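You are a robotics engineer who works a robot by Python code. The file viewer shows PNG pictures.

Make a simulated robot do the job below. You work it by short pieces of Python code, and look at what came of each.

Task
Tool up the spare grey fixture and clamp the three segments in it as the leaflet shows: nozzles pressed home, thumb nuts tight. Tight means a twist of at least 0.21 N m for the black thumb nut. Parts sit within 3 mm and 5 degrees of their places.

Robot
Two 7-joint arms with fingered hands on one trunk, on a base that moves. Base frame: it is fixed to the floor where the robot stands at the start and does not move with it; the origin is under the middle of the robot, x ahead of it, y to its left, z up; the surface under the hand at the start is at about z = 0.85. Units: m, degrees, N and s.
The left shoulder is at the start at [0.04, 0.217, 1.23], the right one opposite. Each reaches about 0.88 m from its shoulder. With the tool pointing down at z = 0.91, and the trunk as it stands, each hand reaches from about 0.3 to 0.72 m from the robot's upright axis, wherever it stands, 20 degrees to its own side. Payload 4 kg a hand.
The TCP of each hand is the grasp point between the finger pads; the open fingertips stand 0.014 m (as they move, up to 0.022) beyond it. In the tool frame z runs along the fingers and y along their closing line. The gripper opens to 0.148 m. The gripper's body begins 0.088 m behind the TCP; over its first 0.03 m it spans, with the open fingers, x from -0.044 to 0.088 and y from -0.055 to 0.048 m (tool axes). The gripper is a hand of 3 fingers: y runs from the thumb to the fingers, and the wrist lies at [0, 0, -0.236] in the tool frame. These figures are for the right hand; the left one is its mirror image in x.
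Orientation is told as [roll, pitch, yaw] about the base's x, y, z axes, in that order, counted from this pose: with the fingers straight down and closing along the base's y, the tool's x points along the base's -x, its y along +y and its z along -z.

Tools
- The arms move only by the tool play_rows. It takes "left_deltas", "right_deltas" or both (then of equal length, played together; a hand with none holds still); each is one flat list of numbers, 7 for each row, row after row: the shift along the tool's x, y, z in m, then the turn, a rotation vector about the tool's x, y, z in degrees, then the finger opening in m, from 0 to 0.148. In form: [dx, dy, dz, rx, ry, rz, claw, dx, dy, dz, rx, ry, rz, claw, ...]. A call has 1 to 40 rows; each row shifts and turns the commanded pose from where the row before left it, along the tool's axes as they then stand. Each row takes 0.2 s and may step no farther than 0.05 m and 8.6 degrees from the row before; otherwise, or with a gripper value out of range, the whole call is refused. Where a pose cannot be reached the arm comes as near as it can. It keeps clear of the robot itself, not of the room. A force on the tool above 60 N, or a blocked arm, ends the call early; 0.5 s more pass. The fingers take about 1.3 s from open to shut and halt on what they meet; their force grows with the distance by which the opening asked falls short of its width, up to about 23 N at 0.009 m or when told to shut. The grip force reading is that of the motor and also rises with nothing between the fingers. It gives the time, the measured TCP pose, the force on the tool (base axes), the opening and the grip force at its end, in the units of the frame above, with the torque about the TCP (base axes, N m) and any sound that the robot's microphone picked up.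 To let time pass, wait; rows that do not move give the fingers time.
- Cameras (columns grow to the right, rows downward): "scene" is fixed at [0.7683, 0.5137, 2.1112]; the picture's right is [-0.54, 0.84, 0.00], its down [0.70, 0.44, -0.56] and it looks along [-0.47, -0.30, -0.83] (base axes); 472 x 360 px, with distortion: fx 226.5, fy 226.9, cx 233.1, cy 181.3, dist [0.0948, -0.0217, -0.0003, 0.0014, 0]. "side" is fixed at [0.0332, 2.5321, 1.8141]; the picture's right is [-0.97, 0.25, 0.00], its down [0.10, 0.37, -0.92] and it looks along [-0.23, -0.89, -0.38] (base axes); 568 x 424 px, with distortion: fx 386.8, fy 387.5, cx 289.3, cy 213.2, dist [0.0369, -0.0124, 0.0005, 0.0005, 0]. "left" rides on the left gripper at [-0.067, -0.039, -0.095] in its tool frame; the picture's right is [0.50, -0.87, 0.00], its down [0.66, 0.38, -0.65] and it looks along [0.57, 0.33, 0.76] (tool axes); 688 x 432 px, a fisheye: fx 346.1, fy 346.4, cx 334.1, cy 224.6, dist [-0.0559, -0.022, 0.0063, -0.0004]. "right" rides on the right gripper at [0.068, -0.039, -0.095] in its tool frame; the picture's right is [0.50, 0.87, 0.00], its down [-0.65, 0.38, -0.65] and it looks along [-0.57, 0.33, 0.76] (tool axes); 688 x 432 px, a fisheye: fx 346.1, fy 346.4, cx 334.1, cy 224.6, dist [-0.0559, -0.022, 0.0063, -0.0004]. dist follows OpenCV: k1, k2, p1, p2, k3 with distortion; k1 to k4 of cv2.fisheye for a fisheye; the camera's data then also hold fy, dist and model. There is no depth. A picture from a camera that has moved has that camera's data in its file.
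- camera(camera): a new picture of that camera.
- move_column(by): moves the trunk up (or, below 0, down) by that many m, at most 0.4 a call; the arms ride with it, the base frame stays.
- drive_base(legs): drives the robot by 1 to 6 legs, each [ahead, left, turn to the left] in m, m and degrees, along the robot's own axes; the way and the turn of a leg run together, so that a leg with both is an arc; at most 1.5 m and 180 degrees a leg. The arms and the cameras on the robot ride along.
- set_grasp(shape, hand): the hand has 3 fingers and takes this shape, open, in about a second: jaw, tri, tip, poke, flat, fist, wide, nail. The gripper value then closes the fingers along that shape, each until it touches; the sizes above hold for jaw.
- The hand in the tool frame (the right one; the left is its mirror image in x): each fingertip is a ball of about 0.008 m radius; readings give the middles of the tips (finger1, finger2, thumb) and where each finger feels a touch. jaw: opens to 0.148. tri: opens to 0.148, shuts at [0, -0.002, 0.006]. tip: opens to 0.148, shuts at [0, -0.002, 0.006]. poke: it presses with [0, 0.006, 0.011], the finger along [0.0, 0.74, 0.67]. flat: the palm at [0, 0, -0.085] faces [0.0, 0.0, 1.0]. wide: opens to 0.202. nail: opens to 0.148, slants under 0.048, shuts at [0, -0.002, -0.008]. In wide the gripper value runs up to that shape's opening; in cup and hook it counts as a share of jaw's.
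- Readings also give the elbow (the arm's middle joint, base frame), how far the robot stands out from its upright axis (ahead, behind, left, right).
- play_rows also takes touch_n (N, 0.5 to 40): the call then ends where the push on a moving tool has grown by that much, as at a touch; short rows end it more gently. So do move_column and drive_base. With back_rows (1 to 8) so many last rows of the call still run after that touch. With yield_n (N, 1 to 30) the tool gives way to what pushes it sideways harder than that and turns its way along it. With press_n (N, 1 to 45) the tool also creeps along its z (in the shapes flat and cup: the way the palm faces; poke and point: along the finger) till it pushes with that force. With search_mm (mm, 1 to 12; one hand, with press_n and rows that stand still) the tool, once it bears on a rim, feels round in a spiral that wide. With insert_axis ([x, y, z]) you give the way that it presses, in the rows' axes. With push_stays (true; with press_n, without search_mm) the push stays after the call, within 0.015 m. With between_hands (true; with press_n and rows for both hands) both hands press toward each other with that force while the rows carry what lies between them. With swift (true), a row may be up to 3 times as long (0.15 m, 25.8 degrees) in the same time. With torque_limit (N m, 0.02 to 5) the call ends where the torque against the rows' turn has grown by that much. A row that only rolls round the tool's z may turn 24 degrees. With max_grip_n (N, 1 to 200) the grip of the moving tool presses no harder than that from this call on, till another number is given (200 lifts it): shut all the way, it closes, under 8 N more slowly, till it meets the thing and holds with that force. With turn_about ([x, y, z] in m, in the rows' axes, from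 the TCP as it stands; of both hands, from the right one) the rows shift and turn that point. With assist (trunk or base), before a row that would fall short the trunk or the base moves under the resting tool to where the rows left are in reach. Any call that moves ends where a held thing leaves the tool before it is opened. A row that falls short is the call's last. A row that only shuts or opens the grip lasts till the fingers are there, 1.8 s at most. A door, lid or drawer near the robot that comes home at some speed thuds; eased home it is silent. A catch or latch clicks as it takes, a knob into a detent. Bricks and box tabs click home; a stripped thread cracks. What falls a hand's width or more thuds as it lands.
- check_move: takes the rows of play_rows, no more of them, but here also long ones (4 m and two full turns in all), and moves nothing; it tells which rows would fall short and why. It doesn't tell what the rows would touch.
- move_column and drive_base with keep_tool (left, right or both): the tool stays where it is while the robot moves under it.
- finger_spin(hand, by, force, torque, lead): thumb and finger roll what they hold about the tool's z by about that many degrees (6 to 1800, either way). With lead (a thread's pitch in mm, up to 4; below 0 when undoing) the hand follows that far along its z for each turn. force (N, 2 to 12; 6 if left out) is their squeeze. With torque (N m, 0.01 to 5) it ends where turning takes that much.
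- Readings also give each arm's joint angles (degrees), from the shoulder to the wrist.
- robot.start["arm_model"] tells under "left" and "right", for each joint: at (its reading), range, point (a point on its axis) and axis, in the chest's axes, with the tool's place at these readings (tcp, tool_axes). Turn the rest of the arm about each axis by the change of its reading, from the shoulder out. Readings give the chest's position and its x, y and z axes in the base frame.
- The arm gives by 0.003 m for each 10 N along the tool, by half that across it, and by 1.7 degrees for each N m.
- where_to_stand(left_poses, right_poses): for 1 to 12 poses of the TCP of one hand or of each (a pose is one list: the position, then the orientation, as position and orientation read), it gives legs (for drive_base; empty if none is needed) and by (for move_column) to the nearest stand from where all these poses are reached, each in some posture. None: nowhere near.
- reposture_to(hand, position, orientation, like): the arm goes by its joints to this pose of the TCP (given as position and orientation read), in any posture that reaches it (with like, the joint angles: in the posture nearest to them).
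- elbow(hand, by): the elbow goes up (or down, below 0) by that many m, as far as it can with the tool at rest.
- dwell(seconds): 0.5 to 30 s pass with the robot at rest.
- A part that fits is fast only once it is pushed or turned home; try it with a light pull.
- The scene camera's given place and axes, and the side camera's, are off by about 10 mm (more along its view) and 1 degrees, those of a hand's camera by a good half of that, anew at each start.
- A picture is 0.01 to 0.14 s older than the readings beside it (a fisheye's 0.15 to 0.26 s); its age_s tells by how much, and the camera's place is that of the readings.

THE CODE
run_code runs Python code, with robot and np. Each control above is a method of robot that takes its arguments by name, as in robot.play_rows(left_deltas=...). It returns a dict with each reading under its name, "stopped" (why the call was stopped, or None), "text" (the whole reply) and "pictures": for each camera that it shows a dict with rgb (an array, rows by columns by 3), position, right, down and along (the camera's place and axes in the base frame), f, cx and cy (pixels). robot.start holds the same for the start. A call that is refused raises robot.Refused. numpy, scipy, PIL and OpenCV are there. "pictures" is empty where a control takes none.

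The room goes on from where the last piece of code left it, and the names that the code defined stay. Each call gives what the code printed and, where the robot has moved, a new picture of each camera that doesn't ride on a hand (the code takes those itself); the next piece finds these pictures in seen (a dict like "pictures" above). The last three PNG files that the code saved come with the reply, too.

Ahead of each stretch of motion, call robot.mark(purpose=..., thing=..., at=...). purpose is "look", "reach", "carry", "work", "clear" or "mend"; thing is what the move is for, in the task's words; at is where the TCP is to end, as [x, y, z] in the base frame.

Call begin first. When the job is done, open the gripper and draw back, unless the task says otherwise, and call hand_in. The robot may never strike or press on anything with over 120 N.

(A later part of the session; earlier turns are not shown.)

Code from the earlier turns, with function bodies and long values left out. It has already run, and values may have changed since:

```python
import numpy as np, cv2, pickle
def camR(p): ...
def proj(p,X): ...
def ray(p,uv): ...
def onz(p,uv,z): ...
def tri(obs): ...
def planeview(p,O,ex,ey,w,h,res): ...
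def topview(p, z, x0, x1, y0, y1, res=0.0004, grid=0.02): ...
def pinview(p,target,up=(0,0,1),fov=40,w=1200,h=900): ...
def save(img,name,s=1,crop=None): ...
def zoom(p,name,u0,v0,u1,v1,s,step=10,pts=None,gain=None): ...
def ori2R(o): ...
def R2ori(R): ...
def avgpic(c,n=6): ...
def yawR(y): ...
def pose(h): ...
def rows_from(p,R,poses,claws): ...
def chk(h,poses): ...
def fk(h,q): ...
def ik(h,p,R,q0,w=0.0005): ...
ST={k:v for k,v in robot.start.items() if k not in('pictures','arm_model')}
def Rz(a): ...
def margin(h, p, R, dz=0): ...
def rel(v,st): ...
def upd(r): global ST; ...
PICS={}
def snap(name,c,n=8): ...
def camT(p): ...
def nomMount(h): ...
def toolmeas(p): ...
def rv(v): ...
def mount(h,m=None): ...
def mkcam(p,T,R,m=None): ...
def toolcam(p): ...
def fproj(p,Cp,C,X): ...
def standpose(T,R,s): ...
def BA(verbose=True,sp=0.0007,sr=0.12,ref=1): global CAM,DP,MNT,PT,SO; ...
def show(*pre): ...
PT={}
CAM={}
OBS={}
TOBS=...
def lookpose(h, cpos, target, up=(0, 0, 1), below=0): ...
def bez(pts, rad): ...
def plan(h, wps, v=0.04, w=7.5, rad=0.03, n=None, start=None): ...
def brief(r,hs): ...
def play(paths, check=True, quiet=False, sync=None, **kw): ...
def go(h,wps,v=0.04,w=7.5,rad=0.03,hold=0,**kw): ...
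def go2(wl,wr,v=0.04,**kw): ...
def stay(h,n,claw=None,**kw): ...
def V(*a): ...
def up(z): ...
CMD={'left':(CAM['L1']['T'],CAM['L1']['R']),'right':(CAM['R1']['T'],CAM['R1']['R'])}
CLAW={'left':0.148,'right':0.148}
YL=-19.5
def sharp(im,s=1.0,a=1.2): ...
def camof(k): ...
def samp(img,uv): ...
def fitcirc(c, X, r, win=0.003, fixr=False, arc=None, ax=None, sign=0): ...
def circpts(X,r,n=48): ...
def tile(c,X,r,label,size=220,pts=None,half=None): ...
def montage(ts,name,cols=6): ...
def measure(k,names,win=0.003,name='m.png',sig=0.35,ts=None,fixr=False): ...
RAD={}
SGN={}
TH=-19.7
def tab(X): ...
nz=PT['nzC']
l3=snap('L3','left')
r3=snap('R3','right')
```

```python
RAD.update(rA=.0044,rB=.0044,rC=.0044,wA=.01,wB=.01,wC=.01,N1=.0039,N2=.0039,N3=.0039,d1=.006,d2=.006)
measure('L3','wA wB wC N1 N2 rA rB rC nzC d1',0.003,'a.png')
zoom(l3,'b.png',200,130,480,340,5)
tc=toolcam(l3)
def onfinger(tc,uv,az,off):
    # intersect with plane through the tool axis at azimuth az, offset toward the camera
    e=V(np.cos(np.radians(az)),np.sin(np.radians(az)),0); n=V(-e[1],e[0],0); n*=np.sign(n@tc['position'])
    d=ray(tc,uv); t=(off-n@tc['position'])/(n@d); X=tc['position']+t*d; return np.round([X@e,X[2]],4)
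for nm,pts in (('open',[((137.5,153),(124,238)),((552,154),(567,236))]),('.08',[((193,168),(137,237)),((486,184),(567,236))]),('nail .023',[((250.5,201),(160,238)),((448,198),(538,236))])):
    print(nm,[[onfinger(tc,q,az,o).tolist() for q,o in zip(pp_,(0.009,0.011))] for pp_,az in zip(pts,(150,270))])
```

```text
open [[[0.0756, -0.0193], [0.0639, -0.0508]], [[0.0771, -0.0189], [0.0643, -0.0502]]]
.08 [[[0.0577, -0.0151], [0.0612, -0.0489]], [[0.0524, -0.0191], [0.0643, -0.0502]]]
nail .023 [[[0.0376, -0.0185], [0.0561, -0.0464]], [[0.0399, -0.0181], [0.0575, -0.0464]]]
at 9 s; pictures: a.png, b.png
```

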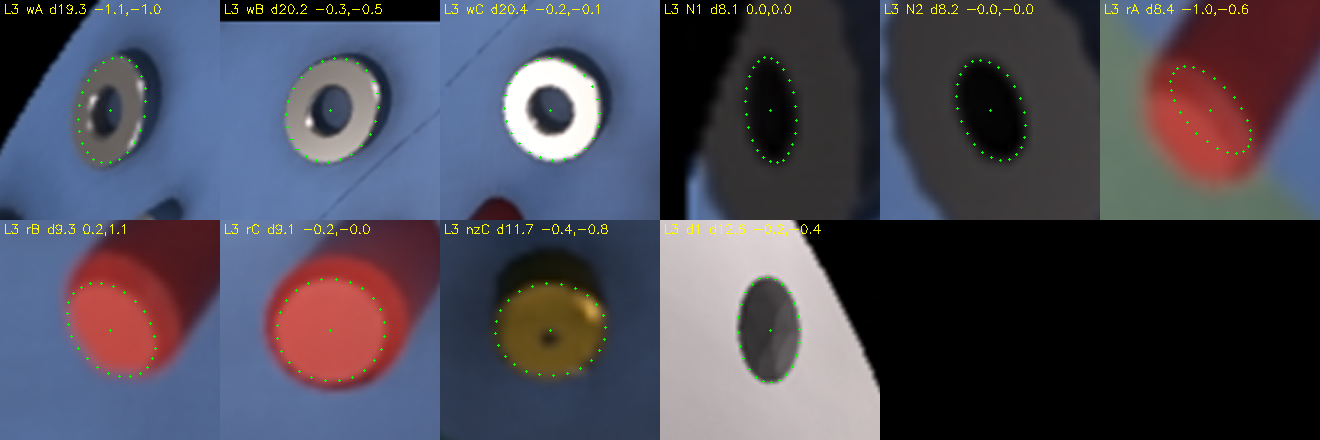

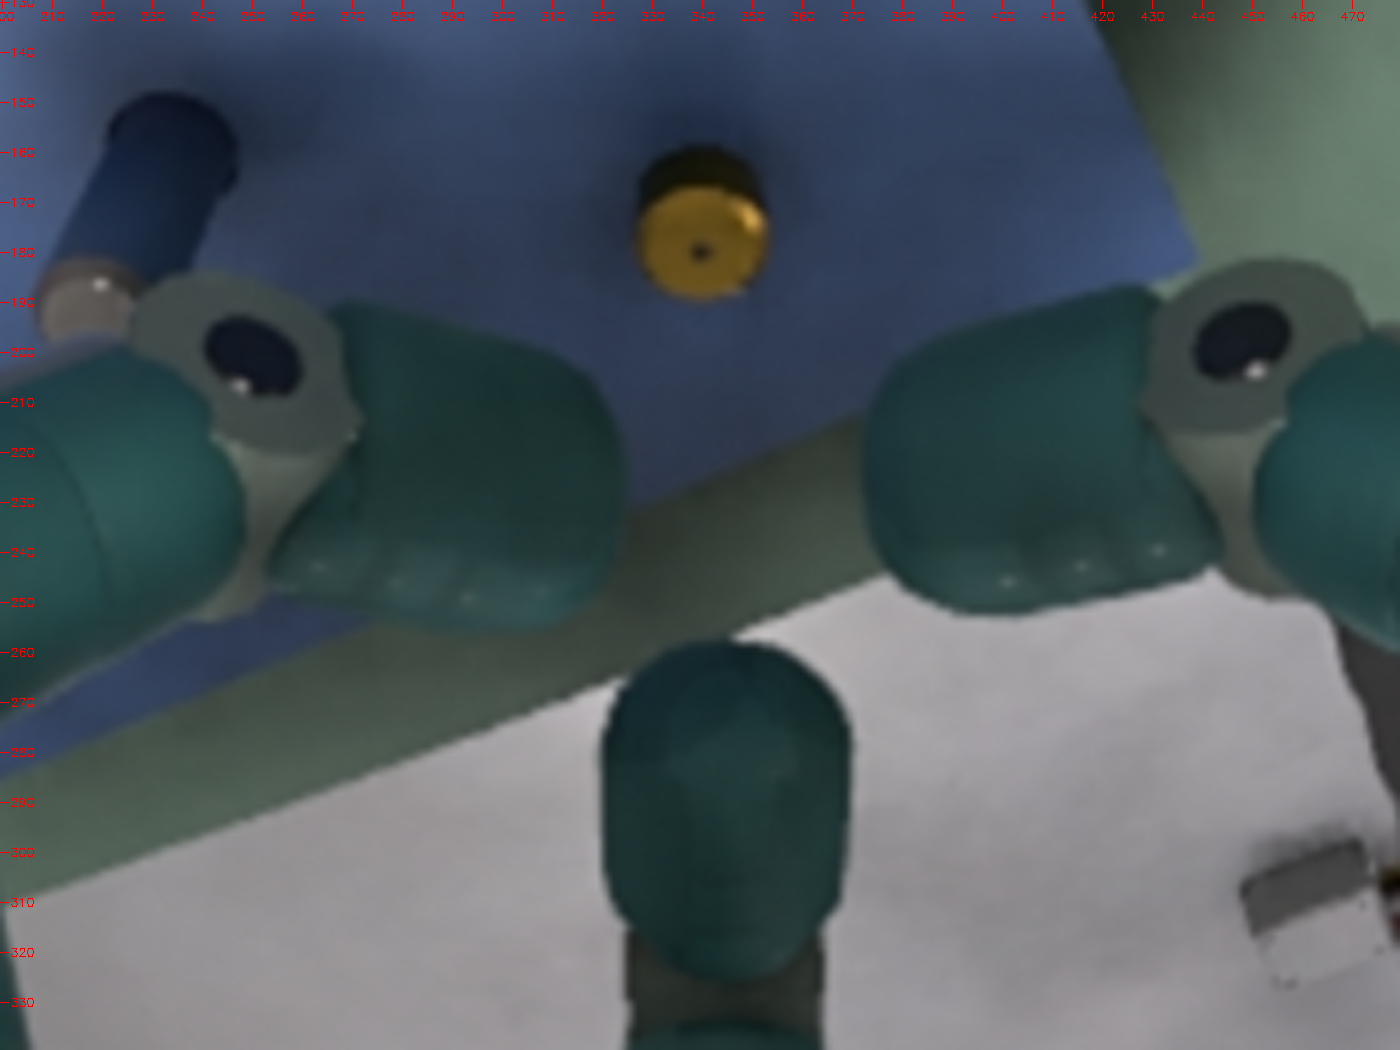

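```python
OBS['L3'].pop('rA'); OBS['L3'].pop('wA'); OBS['L3'].update(nzC=(339.7,179.8,.3),tFR=(439.3,181.3,.7),cFL=(578.5,174.5,.8))
OBS['L3']['rB']=tuple(OBS['L3']['rB'][:2])+(0.7,)
tp=np.array(ST['left_fingertips'])
print(proj(tc,tp))
TOBS['left']+= [list(tp[i])+list(uv)+[2] for i,uv in enumerate([(300,228),(344.8,281),(397,224)])]
OBS['R3']={}
measure('R3','d2 h2',0.003,'a.png')
RAD.update(k1=.0035,k2=.0035); SGN.update(k1=-1,k2=-1)
ts=[]
for k in('R1','R2','R3'): measure(k,'k1 k2' if k!='R2' else 'k2',0.004,ts=ts,sig=0.5)
montage(ts,'b.png')
OBS['R3'].update(lBR=(216.3,168,.8),lBL=(414.5,281.5,.8),cBR=(412.5,255.5,.8))
BA(); show('nz','t','k')
c=CAM['L3']; print('nozzle in tool',c['R'].T@(PT['nzC']-c['T']), 'tool',c['T'],R2ori(c['R']))
def circum(t):
    t=np.array(t)[:,:2]; A=2*(t[1:]-t[0]); b=(t[1:]**2).sum(1)-(t[0]**2).sum(); c=np.linalg.solve(A,b); return c,np.linalg.norm(t[0]-c)
print(circum(tp),tp.mean(0))
```

```text
[[299.78945987 224.1346691 ]
 [341.57397648 278.62224596]
 [395.64164903 224.27661124]]
cost 73.8 it 3
left mount mm [-9.2 -0.  -1.8] deg [ 0.13  0.05 -0.2 ] sd [0.7 0.6 0.8] [0.13 0.15 0.13]
right mount mm [ 3.4  7.1 -0.6] deg [0.34 0.99 0.1 ] sd [0.8 0.8 0.8] [0.12 0.14 0.12]
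stand 0 [ 0.5   0.86 -0.04]
L2 rms 0.41 d [ 0.4 -0.  -0.1] [ 0.01 -0.05  0.02] []
R2 rms 0.36 d [-0.4  0.6 -0.3] [ 0.07  0.04 -0.03] []
L3 rms 0.35 d [ 0.1  0.2 -0.2] [-0.07 -0.03 -0.01] []
R3 rms 0.42 d [0.3 0.3 0. ] [ 0.04 -0.02  0.1 ] []
toolleft [ 0.8  1.2 -0.6 -0.8 -0.6  0.9  0.5 -1.1 -1.1 -0.5 -0.   0.9]
toolright [-0.2  0.9 -0.6 -0.2 -0.3 -0. ]
k1 [ 0.4996 -0.8078  0.882 ] [5.2 3.5 5.9]
k2 [ 0.3205 -0.6997  0.8756] [1.2 1.1 1.8]
nzA [0.4076 0.1531 0.8741] [1.2 1.5 1.4]
nzB [0.3807 0.0782 0.8741] [1.1 1.3 1.4]
nzC [0.3535 0.004  0.8741] [0.9 0.9 1.4]
tBL [0.6178 0.1206 0.8666] [1.4 1.6 1.6]
tFL [0.3927 0.2017 0.8666] [1.3 1.8 1.6]
tFR [ 0.3131 -0.0242  0.8666] [1.2 0.9 1.6]
nozzle in tool [-0.0013814   0.0009268   0.03248436] tool [0.35181668 0.00361349 0.90656985] [ -0.04066644  -0.22570912 -19.44941043]
(array([ 0.00065313, -0.00075634]), np.float64(0.01904427950619503)) [ 0.00023333 -0.00046667 -0.00896667]
at 9 s; pictures: a.png, b.png
```

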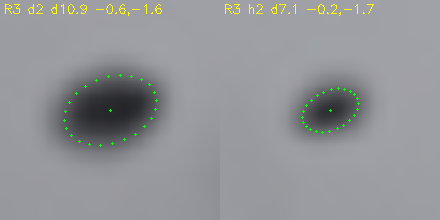

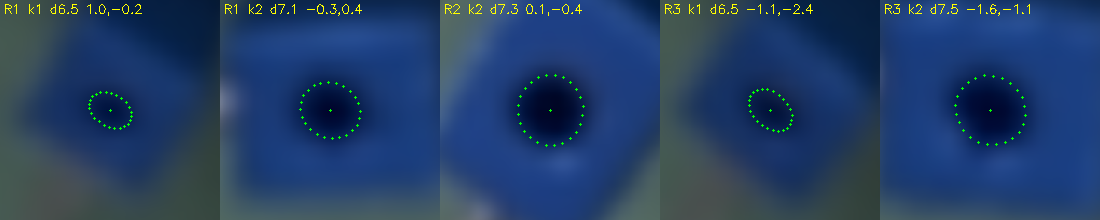

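```python
def resync(h,k): CMD[h]=(CAM[k]['T'].copy(),CMD[h][1])
resync('left','L3')
GC=V(0.0003,-0.0004,0)
RL=yawR(YL)
tgt=PT['nzC']-RL@GC
r=go('left',[(V(tgt[0],tgt[1],0.885),RL,None),(V(tgt[0],tgt[1],0.8715),RL,None)],v=0.015)
r=stay('left',3,press_n=3)
l4=snap('L4','left'); zoom(l4,'a.png',200,130,480,340,5)
```

```text
t 10.5 stopped: None
 left pos [0.3537, 0.005, 0.8722] ori [0.1, 0.0, -19.5] F [-0.6, -0.5, 0.1] Tq [-0.02, 0.04, 0.02] w 0.0235 grip 0.1 q [69.7, 55.4, -94.0, 137.2, -145.2, 102.1, -33.4]
   cmd [0.354  0.0042 0.8715] [  0.    0.  -19.5] tips [[-0.0168, 0.01, -0.0076], [0.0165, 0.0097, -0.0076], [-0.0001, -0.0198, -0.0077]]
  > left joints allow a turn about the tool's z of: [170.0, -230.0]
t 11.6 stopped: None
 left pos [0.3538, 0.0056, 0.8679] ori [0.0, -0.1, -19.5] F [0.9, -0.1, 0.4] Tq [-0.06, 0.0, 0.01] w 0.0235 grip 0.1 q [69.4, 55.3, -94.2, 137.0, -145.5, 101.8, -33.3]
   cmd [0.3538 0.0056 0.8679] [ -0.   -0.1 -19.5] tips [[-0.0168, 0.01, -0.0076], [0.0165, 0.0097, -0.0076], [-0.0001, -0.0198, -0.0077]]
  > left_mean force: [0.09, -0.03, 0.36]
  > right_mean force: [0.26, -0.05, 0.05]
  > left joints allow a turn about the tool's z of: [170.0, -230.0]
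at 12 s; pictures: scene, side, a.png
```

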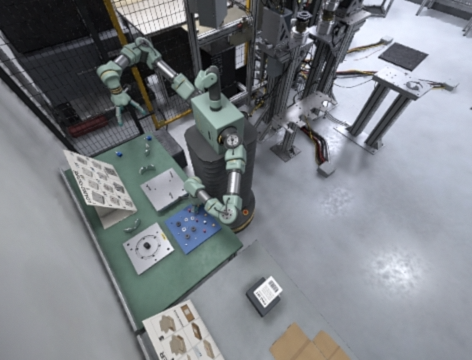

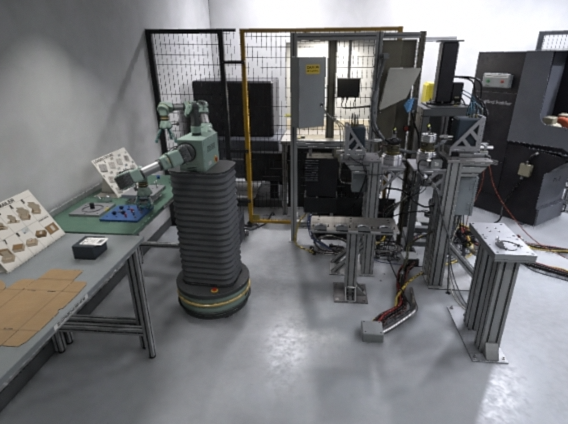

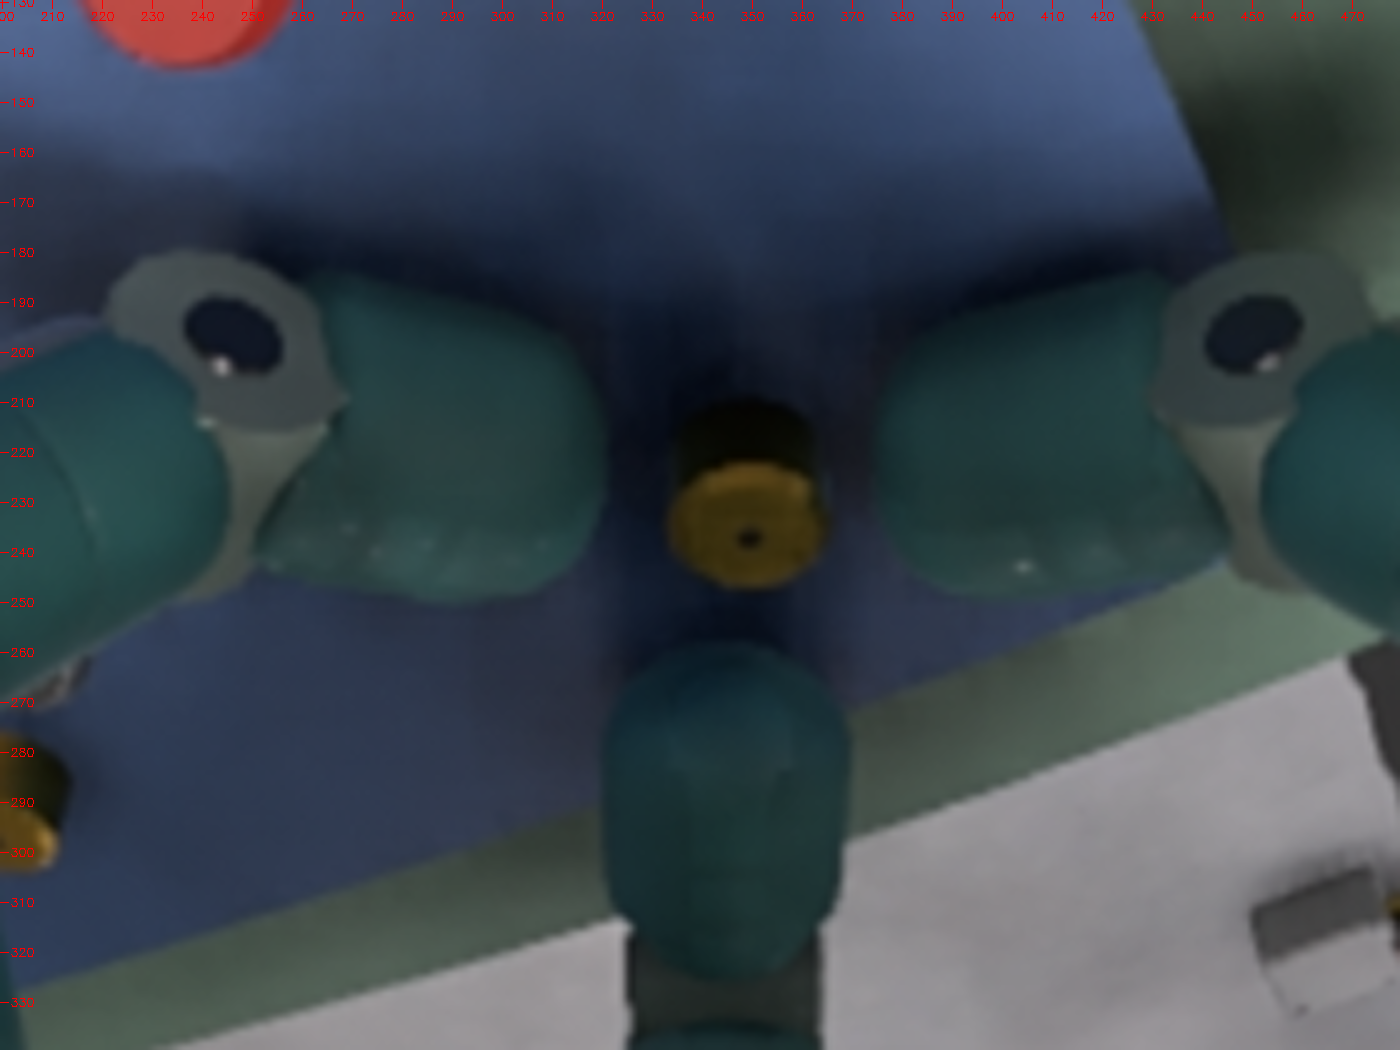

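```python
measure('L4','wB wC N2 rB rC d1',0.002,'a.png')
OBS['L4']['nzC']=(349.3,237.2,0.3); OBS['L4']['rB']=tuple(OBS['L4']['rB'][:2])+(0.8,)
tp=np.array(ST['left_fingertips'])
TOBS['left']+= [list(tp[i])+list(uv)+[2] for i,uv in enumerate([(296,223),(344.8,281),(399,221)])]
BA(); show('nz','t')
c=CAM['L4']; print('nozzle in tool',c['R'].T@(PT['nzC']-c['T']), 'tool',c['T'],R2ori(c['R']),circum(tp))
tc=toolcam(l4)
zoom(l4,'b.png',240,160,450,330,6,pts=proj(tc,np.vstack([tp,[[0,0,z] for z in np.arange(-0.012,0.003,0.002)]])))
```

```text
L4 d1 out of view
cost 82.5 it 3
left mount mm [-9.   0.4 -1.5] deg [ 0.15 -0.01 -0.23] sd [0.6 0.5 0.7] [0.12 0.14 0.13]
right mount mm [ 3.5  7.2 -0.4] deg [0.38 0.99 0.09] sd [0.8 0.8 0.8] [0.11 0.13 0.12]
stand 0 [ 0.64  1.1  -0.06]
R2 rms 0.36 d [-0.4  0.6 -0.3] [ 0.07  0.05 -0.02] []
L3 rms 0.32 d [ 0.2  0.1 -0.5] [-0.08  0.01 -0.03] []
R3 rms 0.41 d [0.3 0.3 0. ] [ 0.03 -0.02  0.09] []
L4 rms 0.25 d [-0.2  0.2  0.6] [ 0.03 -0.08  0.07] []
toolleft [ 0.7  1.1 -0.5 -0.6 -0.2  0.9  0.7 -1.1 -0.8 -0.3  0.4  1.   0.2  0.1
 -0.3 -1.3 -1.1  0.8]
toolright [-0.2  0.9 -0.6 -0.1 -0.4  0. ]
nzA [0.4078 0.1534 0.8733] [1.1 1.4 1.2]
nzB [0.3809 0.0785 0.8733] [1.  1.2 1.2]
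nzC [0.3536 0.0042 0.8733] [0.8 0.8 1.1]
tBL [0.6182 0.1212 0.8656] [1.3 1.5 1.5]
tFL [0.3929 0.2022 0.8656] [1.2 1.7 1.5]
tFR [ 0.313  -0.0239  0.8656] [1.1 0.8 1.5]
nozzle in tool [ 0.00041939 -0.0012243  -0.00450864] tool [0.35444955 0.00523555 0.86884378] [  0.0658447   -0.24613821 -19.40660366] (array([-0.00024144, -0.0002999 ]), np.float64(0.019500611701568804))
at 12 s; pictures: a.png, b.png
```

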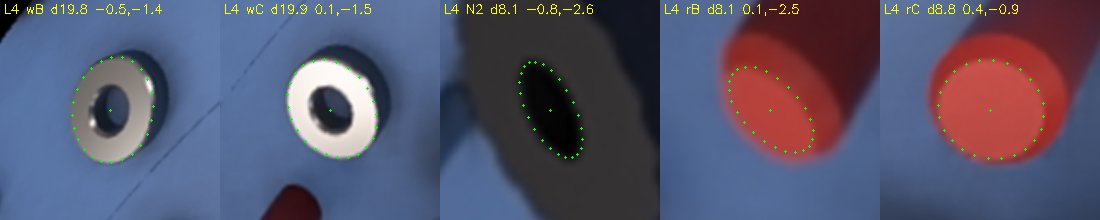

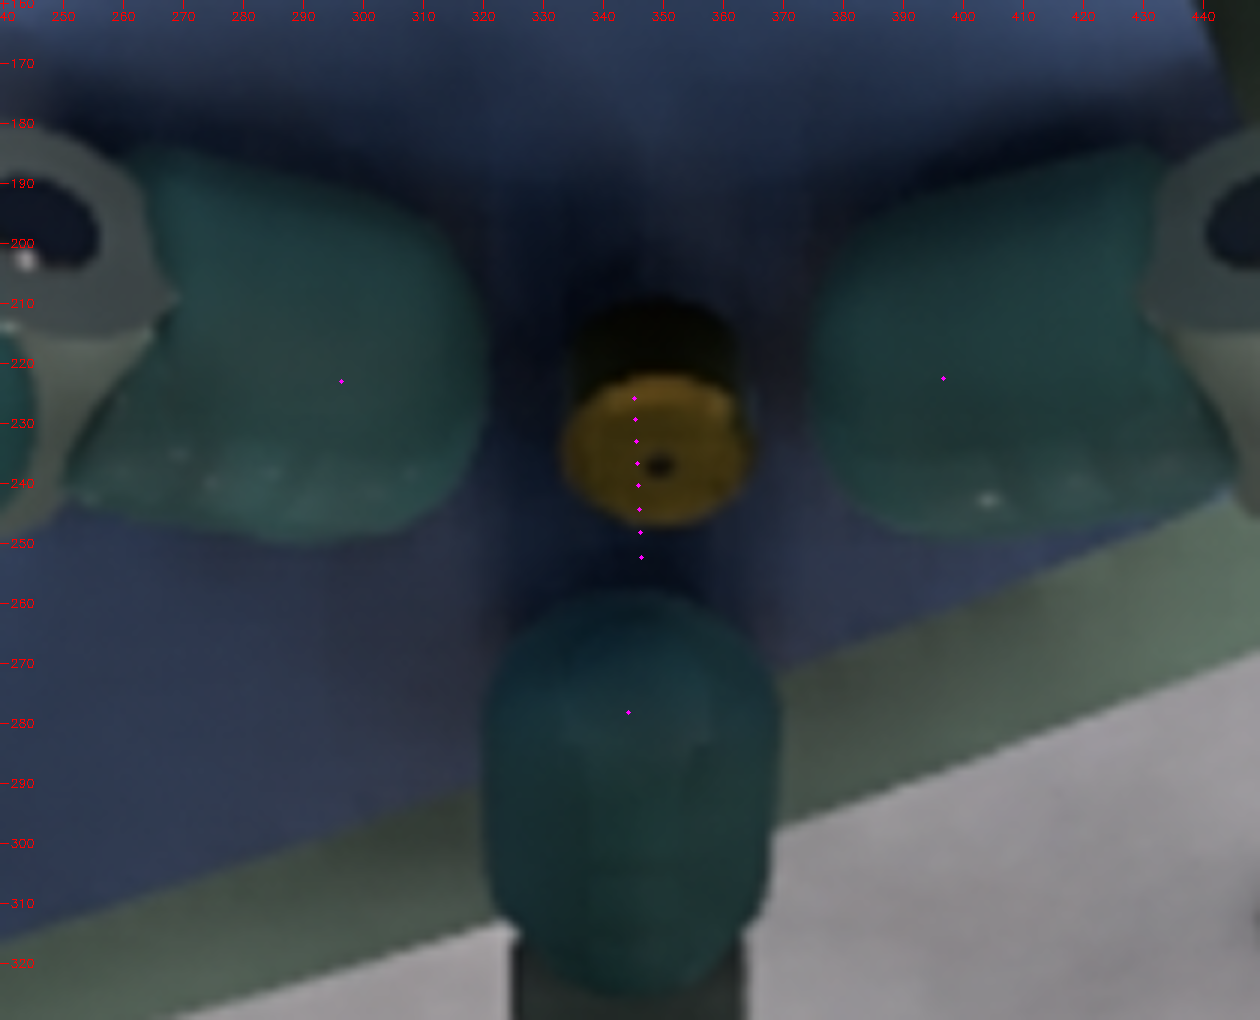

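```python
CMD['left']=(CAM['L4']['T'].copy(),RL)
GC=V(0,-0.0002,0)
tgt=PT['nzC']-RL@GC; tgt[2]=0.8672
r=play({'left':([(tgt,RL)]*4,[0.024]*4)},press_n=3)
print(r['left_mean force'])
```

```text
t 12.7 stopped: None
 left pos [0.3528, 0.0043, 0.8662] ori [0.0, -0.1, -19.5] F [0.2, 0.5, 2.5] Tq [0.0, 0.04, -0.04] w 0.0235 grip 0.1 q [69.0, 55.2, -94.3, 136.8, -145.9, 101.5, -33.2]
   cmd [0.3528 0.0043 0.8662] [ -0.   -0.1 -19.5] tips [[-0.0168, 0.01, -0.0076], [0.0165, 0.0097, -0.0076], [-0.0001, -0.0198, -0.0077]]
  > left_mean force: [0.1, 0.35, 2.89]
  > left_touch: [[-0.015, 0.0099, -0.0004], [0.0153, 0.0072, -0.0004], [-0.0003, -0.0204, -0.0009]]
  > right_mean force: [0.34, 0.02, 0.15]
  > left joints allow a turn about the tool's z of: [170.0, -230.0]
[0.1, 0.35, 2.89]
at 13 s; pictures: scene, side
```

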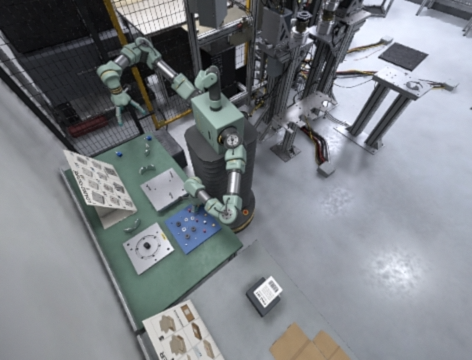

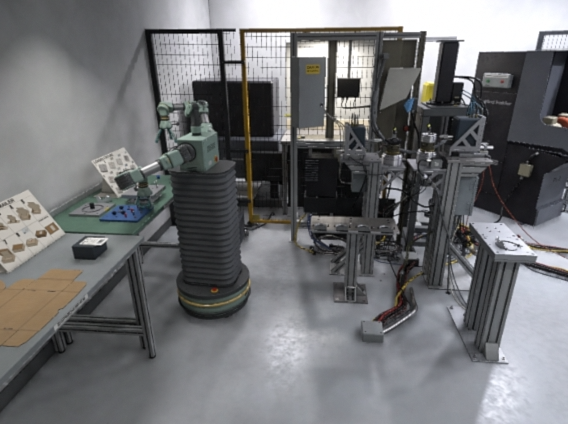

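```python
r=stay('left',2,claw=0.0,press_n=3,max_grip_n=6)
l5=snap('L5','left'); zoom(l5,'a.png',240,160,450,330,6)
```

```text
t 13.7 stopped: None
 left pos [0.353, 0.0042, 0.866] ori [0.0, -0.1, -19.5] F [-0.5, 0.5, 1.8] Tq [0.01, 0.01, -0.05] w 0.0113 grip 3.6 q [69.0, 55.2, -94.3, 136.8, -145.9, 101.5, -33.2]
   cmd [0.353  0.0042 0.866 ] [ -0.   -0.1 -19.5] tips [[-0.0117, 0.008, -0.0075], [0.0092, 0.0056, -0.0083], [-0.0002, -0.015, -0.0071]]
  > left_mean force: [0.21, 0.12, 2.8]
  > left_touch: [[-0.0085, 0.0054, -0.0044], [0.0063, 0.0036, -0.0033], [-0.0011, -0.0124, -0.0042]]
  > right_mean force: [0.35, -0.08, -0.1]
  > left joints allow a turn about the tool's z of: [170.0, -230.0]
at 14 s; pictures: scene, side, a.png
```

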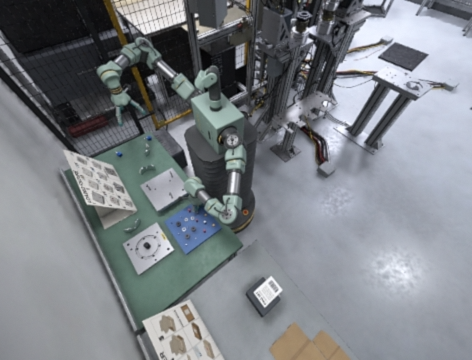

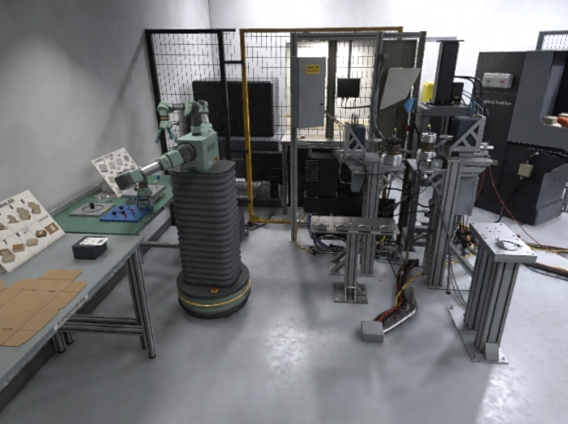

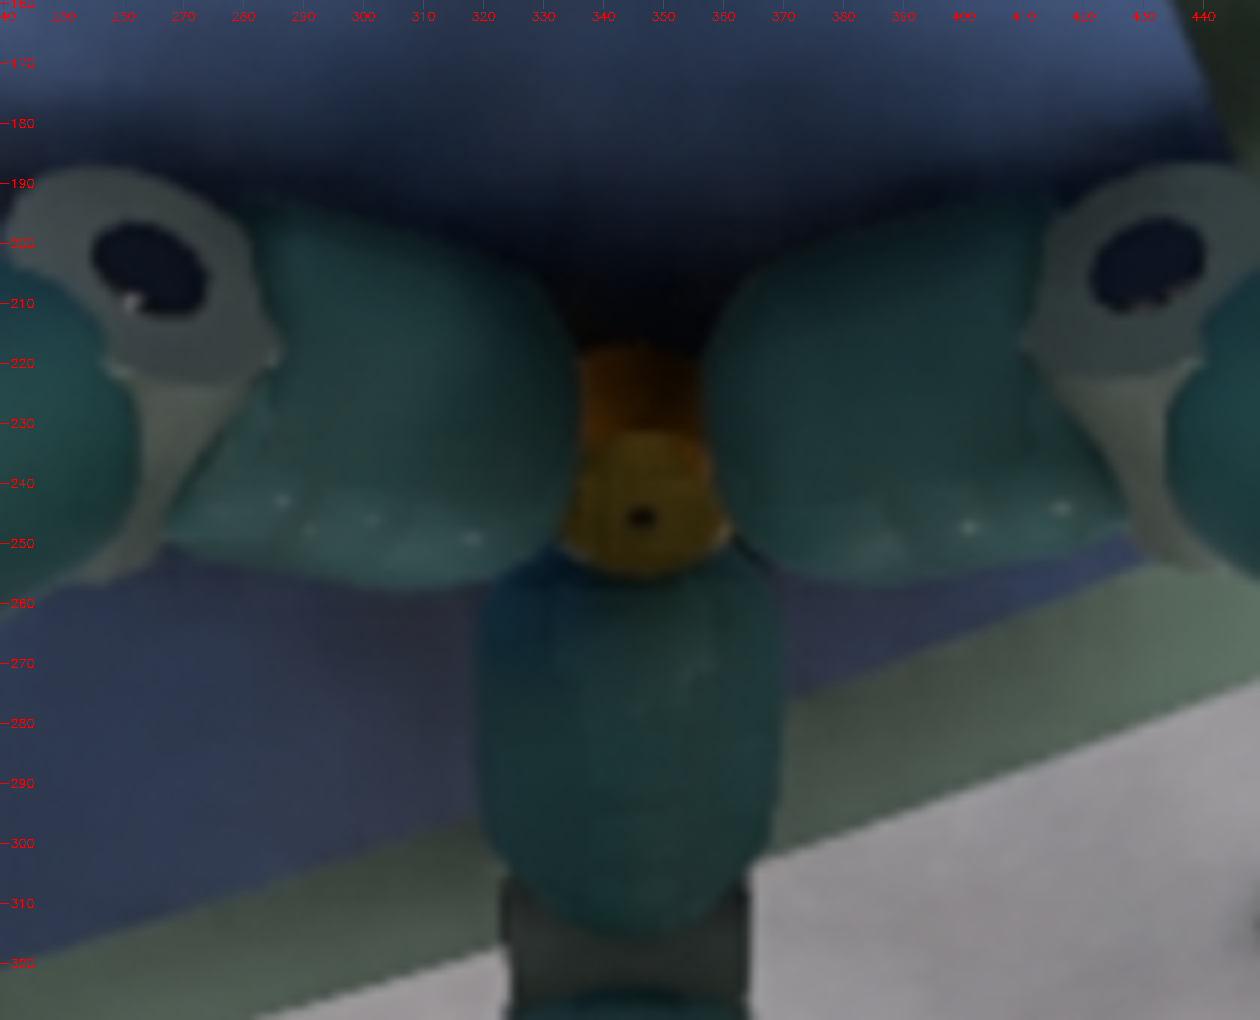

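```python
def chain(h,*segs):
    # segs: (waypoints, v, rad); one list of rows
    ps_=[];cs=[]; st=CMD[h]; c0=CLAW[h]
    for wps,v,rad in segs:
        a,b=plan(h,wps,v=v,rad=rad,start=st); ps_+=a; cs+=b; st=a[-1]; CLAW[h]=b[-1]
    CLAW[h]=c0
    return ps_,cs
def steps(h,dzs,claw=None,start=None):
    p,R=start or CMD[h]; out=[]; z=0
    for d in dzs: z+=d; out.append((p+up(z),R))
    return out,[CLAW[h] if claw is None else claw]*len(dzs)
def lift_go(h,dzs,wps,v=0.04,rad=0.03,tail=None,w=7.5,**kw):
    a,b=steps(h,dzs); c,d=plan(h,wps,v=v,w=w,rad=rad,start=a[-1])
    if tail: 
        e,f=steps(h,tail,claw=d[-1],start=c[-1]); c+=e; d+=f
    return play({h:(a+c,b+d)},**kw)
CMD['left']=(V(0.3531,0.0042,0.8660),RL)
H=PT['h1']
robot.mark(purpose='carry',thing='nozzle',at=[round(H[0],3),round(H[1],3),0.921])
p=CMD['left'][0]
r=lift_go('left',[0.005,0.008,0.008],[(V(p[0],p[1],0.94),RL,None),(V(0.375,-0.07,1.012),RL,None),(V(H[0],H[1],1.012),RL,None),(V(H[0],H[1],0.952),RL,None)],rad=[0.04,0.04,0.012],max_grip_n=8)
l6=snap('L6','left'); save(l6['rgb'],'a.png',2); zoom(l6,'b.png',260,130,430,300,6)
```

```text
t 17.4 stopped: None
 left pos [0.3996, -0.1616, 0.9513] ori [0.1, -0.1, -19.5] F [0.2, -0.1, -0.6] Tq [-0.03, -0.01, 0.03] w 0.0086 grip 7.9 q [83.5, 29.7, -88.9, 114.2, -132.0, 110.0, -36.1]
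   cmd [ 0.4005 -0.1634  0.952 ] [  0.    0.  -19.5] tips [[-0.0103, 0.0067, -0.0079], [0.0085, 0.0048, -0.0089], [0.0004, -0.0123, -0.0093]]
  > left_touch: [[-0.0063, 0.0036, -0.0073], [0.0029, 0.0009, -0.0089], [-0.0001, -0.0072, -0.0083]]
  > left joints allow a turn about the tool's z of: [150.0, -230.0]
at 17 s; pictures: scene, side, a.png, b.png
```

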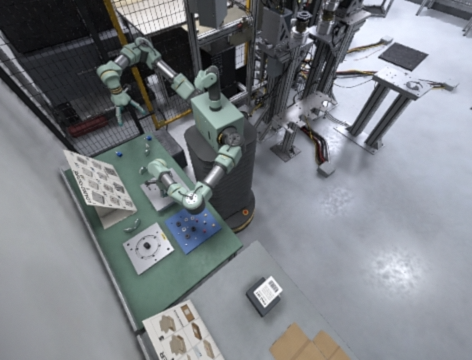

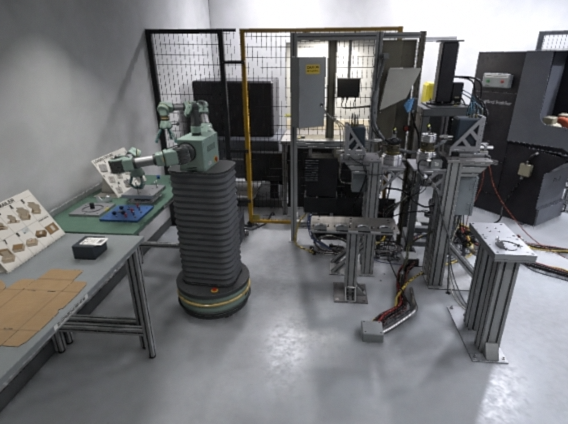

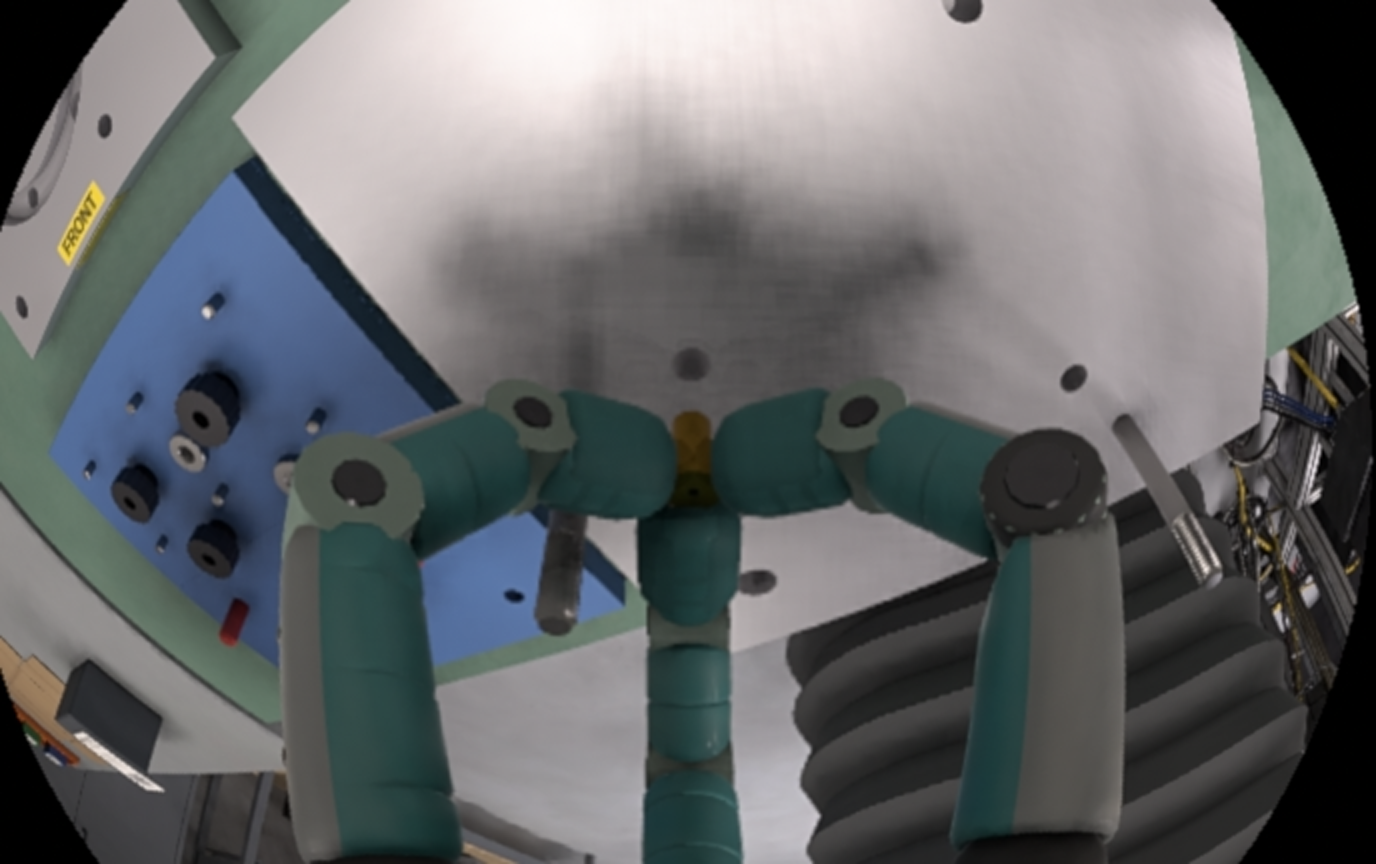

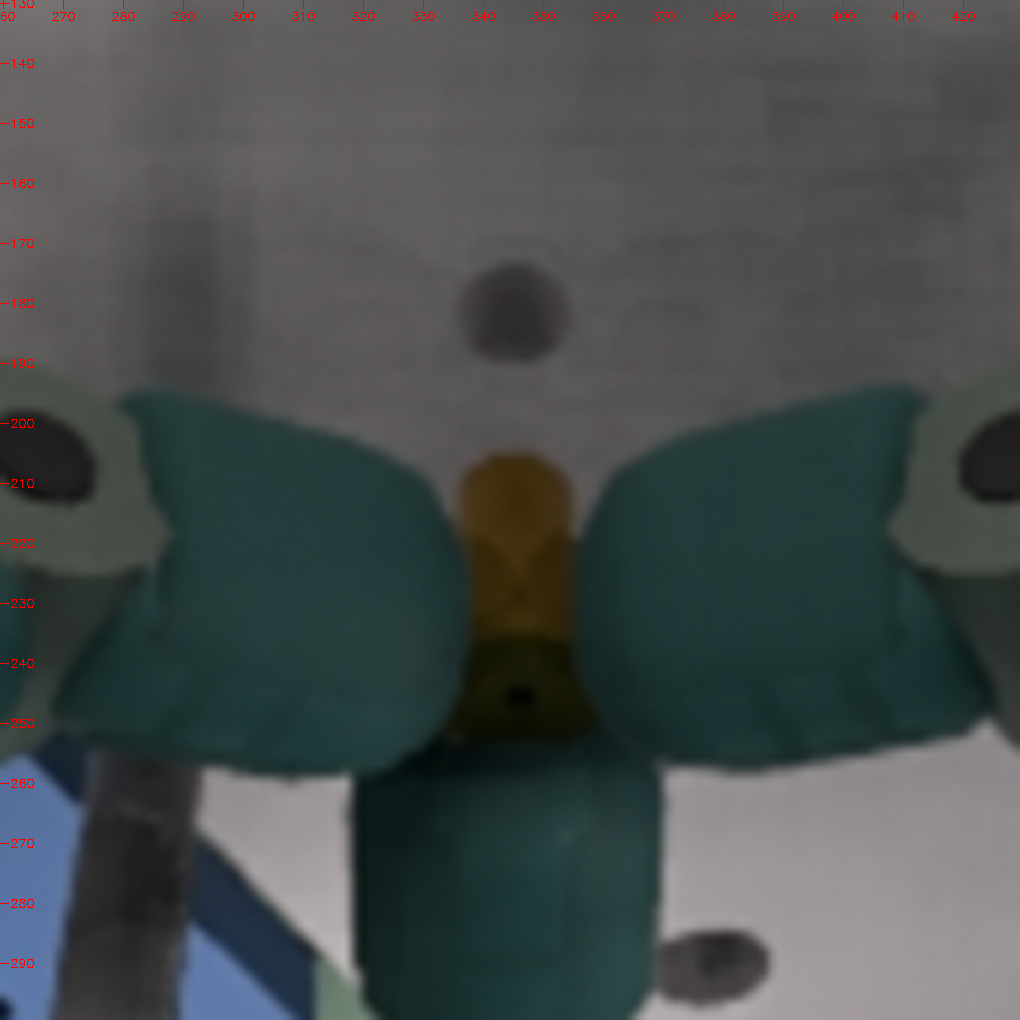

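```python
def intool(k,uv,z):
    tc=toolcam(PICS[k]); return onz(tc,uv,z)
def axisz(k,v,xy=(0,0)):
    tc=toolcam(PICS[k]); zs=np.linspace(-0.06,0.08,1401); vv=proj(tc,np.c_[zs*0+xy[0],zs*0+xy[1],zs])[:,1]; return np.interp(-v,-vv,zs)
measure('L6','h1 h3 N1 N2 N3 ps3 pd1',0.003,'a.png')
OBS['L6'].update(cBL=(115.7,59,.8),pFR=(108.5,28,.8),pFL=(16.5,179,.8),tBL=(24.5,226,.8))
RAD['tC']=0.004
BA(); show('h','d')
c=CAM['L6']; print('hole in tool',c['R'].T@(PT['h1']-c['T']), 'tool',c['T'],R2ori(c['R']))
print('top',intool('L5',(346.4,245.6),-0.0074),intool('L6',(346.3,245.3),-0.0074),axisz('L6',212))
tc=toolcam(l6)
pts=np.vstack([circpts([0,0,0.0105],0.0038,24),circpts([0,0,0.0005],0.0058,24),circpts([0,0,-0.0074],0.005,24),circpts(c['R'].T@(PT['h1']-c['T']),0.004,24)])
zoom(l6,'b.png',310,165,385,265,10,pts=proj(tc,pts),gain=0.6)
```

```text
cost 92.0 it 3
left mount mm [-9.   0.3 -1.7] deg [ 0.16 -0.05 -0.19] sd [0.6 0.5 0.7] [0.11 0.13 0.12]
right mount mm [ 3.5  7.2 -0.4] deg [0.38 1.   0.1 ] sd [0.8 0.8 0.8] [0.11 0.13 0.12]
stand 0 [ 0.31  1.   -0.04]
L3 rms 0.31 d [ 0.1  0.3 -0.5] [-0.05 -0.01 -0.02] []
R3 rms 0.41 d [0.3 0.3 0. ] [ 0.04 -0.02  0.1 ] []
L4 rms 0.25 d [-0.3  0.3  0.6] [ 0.04 -0.1   0.09] []
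L6 rms 0.3 d [ 0.9 -0.7  0.3] [-0.08 -0.02 -0.09] []
toolleft [ 0.8  1.1 -0.5 -0.6 -0.3  0.9  0.7 -1.1 -0.8 -0.3  0.4  1.   0.3  0.1
 -0.3 -1.4 -1.2  0.7]
toolright [-0.2  1.  -0.6 -0.1 -0.4  0.1]
d1 [ 0.334  -0.1182  0.9204] [0.6 0.6 0.8]
d2 [ 0.428  -0.3173  0.9204] [0.8 0.7 0.8]
h1 [ 0.4003 -0.1633  0.9204] [0.6 0.6 0.8]
h2 [ 0.4185 -0.2619  0.9204] [0.6 0.6 0.8]
h3 [ 0.3241 -0.228   0.9204] [0.7 0.6 0.8]
hole in tool [-5.79673902e-05 -8.79663588e-04  3.11901949e-02] tool [ 0.40042191 -0.16246531  0.95161133] [  0.03545014  -0.18242898 -19.57245822]
top [ 0.00114754  0.00045114 -0.0074    ] [ 0.00099701  0.00041065 -0.0074    ] 0.010403323448100505
at 17 s; pictures: a.png, b.png
```

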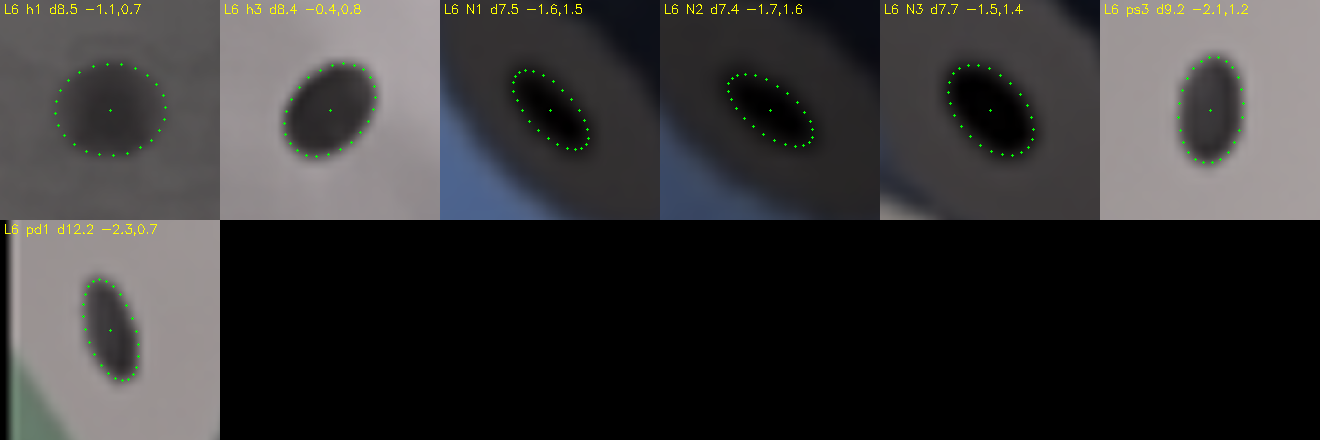

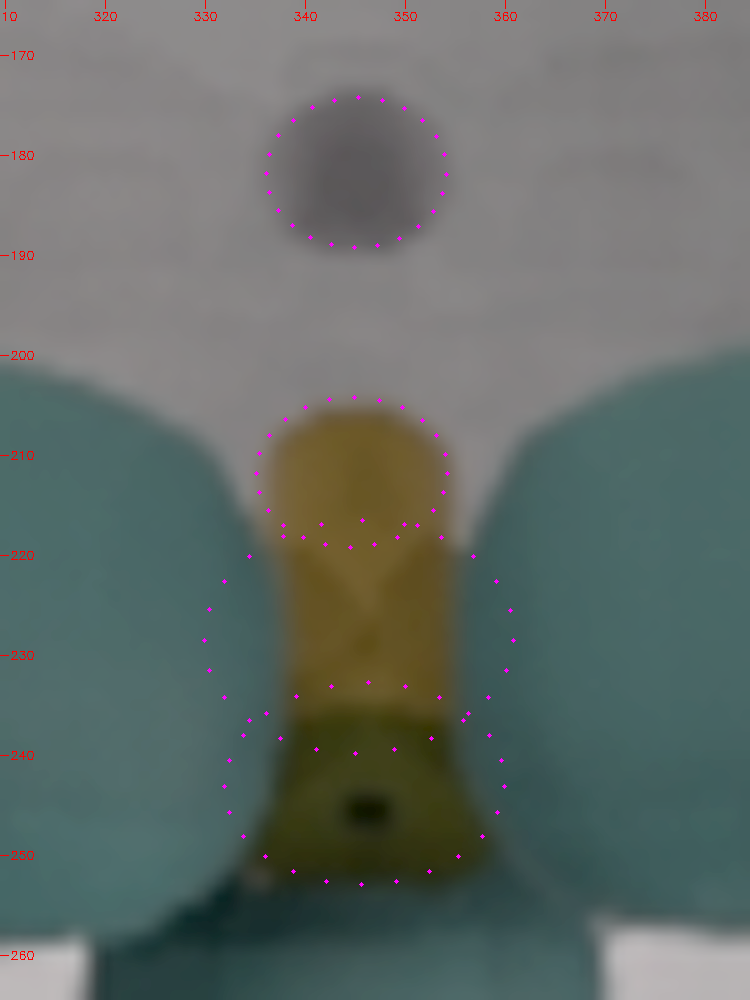

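```python
CMD['left']=(CAM['L6']['T'].copy(),RL)
off=V(0.0005,0.0001,0)
tgt=PT['h1']-RL@off
robot.mark(purpose='work',thing='nozzle',at=[round(tgt[0],3),round(tgt[1],3),0.921])
zs=[0.945,0.938,0.934,0.932,0.930,0.928,0.926,0.924,0.922]
r=play({'left':([(V(tgt[0],tgt[1],z),RL) for z in zs],[0.0]*len(zs))},touch_n=4)
l7=snap('L7','left'); zoom(l7,'a.png',290,180,400,280,9,gain=0.6)
```

```text
t 19.9 stopped: stopped in row 9 (left hand): the force on the tool changed by as much as was asked; the commanded pose now lies on the row's line, as far along as the tool got
 left pos [0.4006, -0.1634, 0.926] ori [0.1, 0.0, -19.5] F [-2.1, 0.1, -1.3] Tq [-0.02, 0.02, -0.02] w 0.0091 grip 8.3 q [80.8, 29.4, -90.5, 112.9, -133.9, 107.4, -35.7]
   cmd [ 0.4006 -0.1634  0.926 ] [  0.1   0.  -19.5] tips [[-0.0094, 0.0069, -0.0084], [0.0085, 0.0048, -0.0089], [-0.0003, -0.0133, -0.0091]]
  > left_touch: [[-0.006, 0.0029, -0.0076], [0.003, 0.0016, -0.0074], [-0.001, -0.0069, -0.0053]]
  > left joints allow a turn about the tool's z of: [150.0, -230.0]
  > stopped in row 9 (left hand): the force on the tool changed by as much as was asked; the commanded pose now lies on the row's line, as far along as the tool got
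at 20 s; pictures: scene, side, a.png
```

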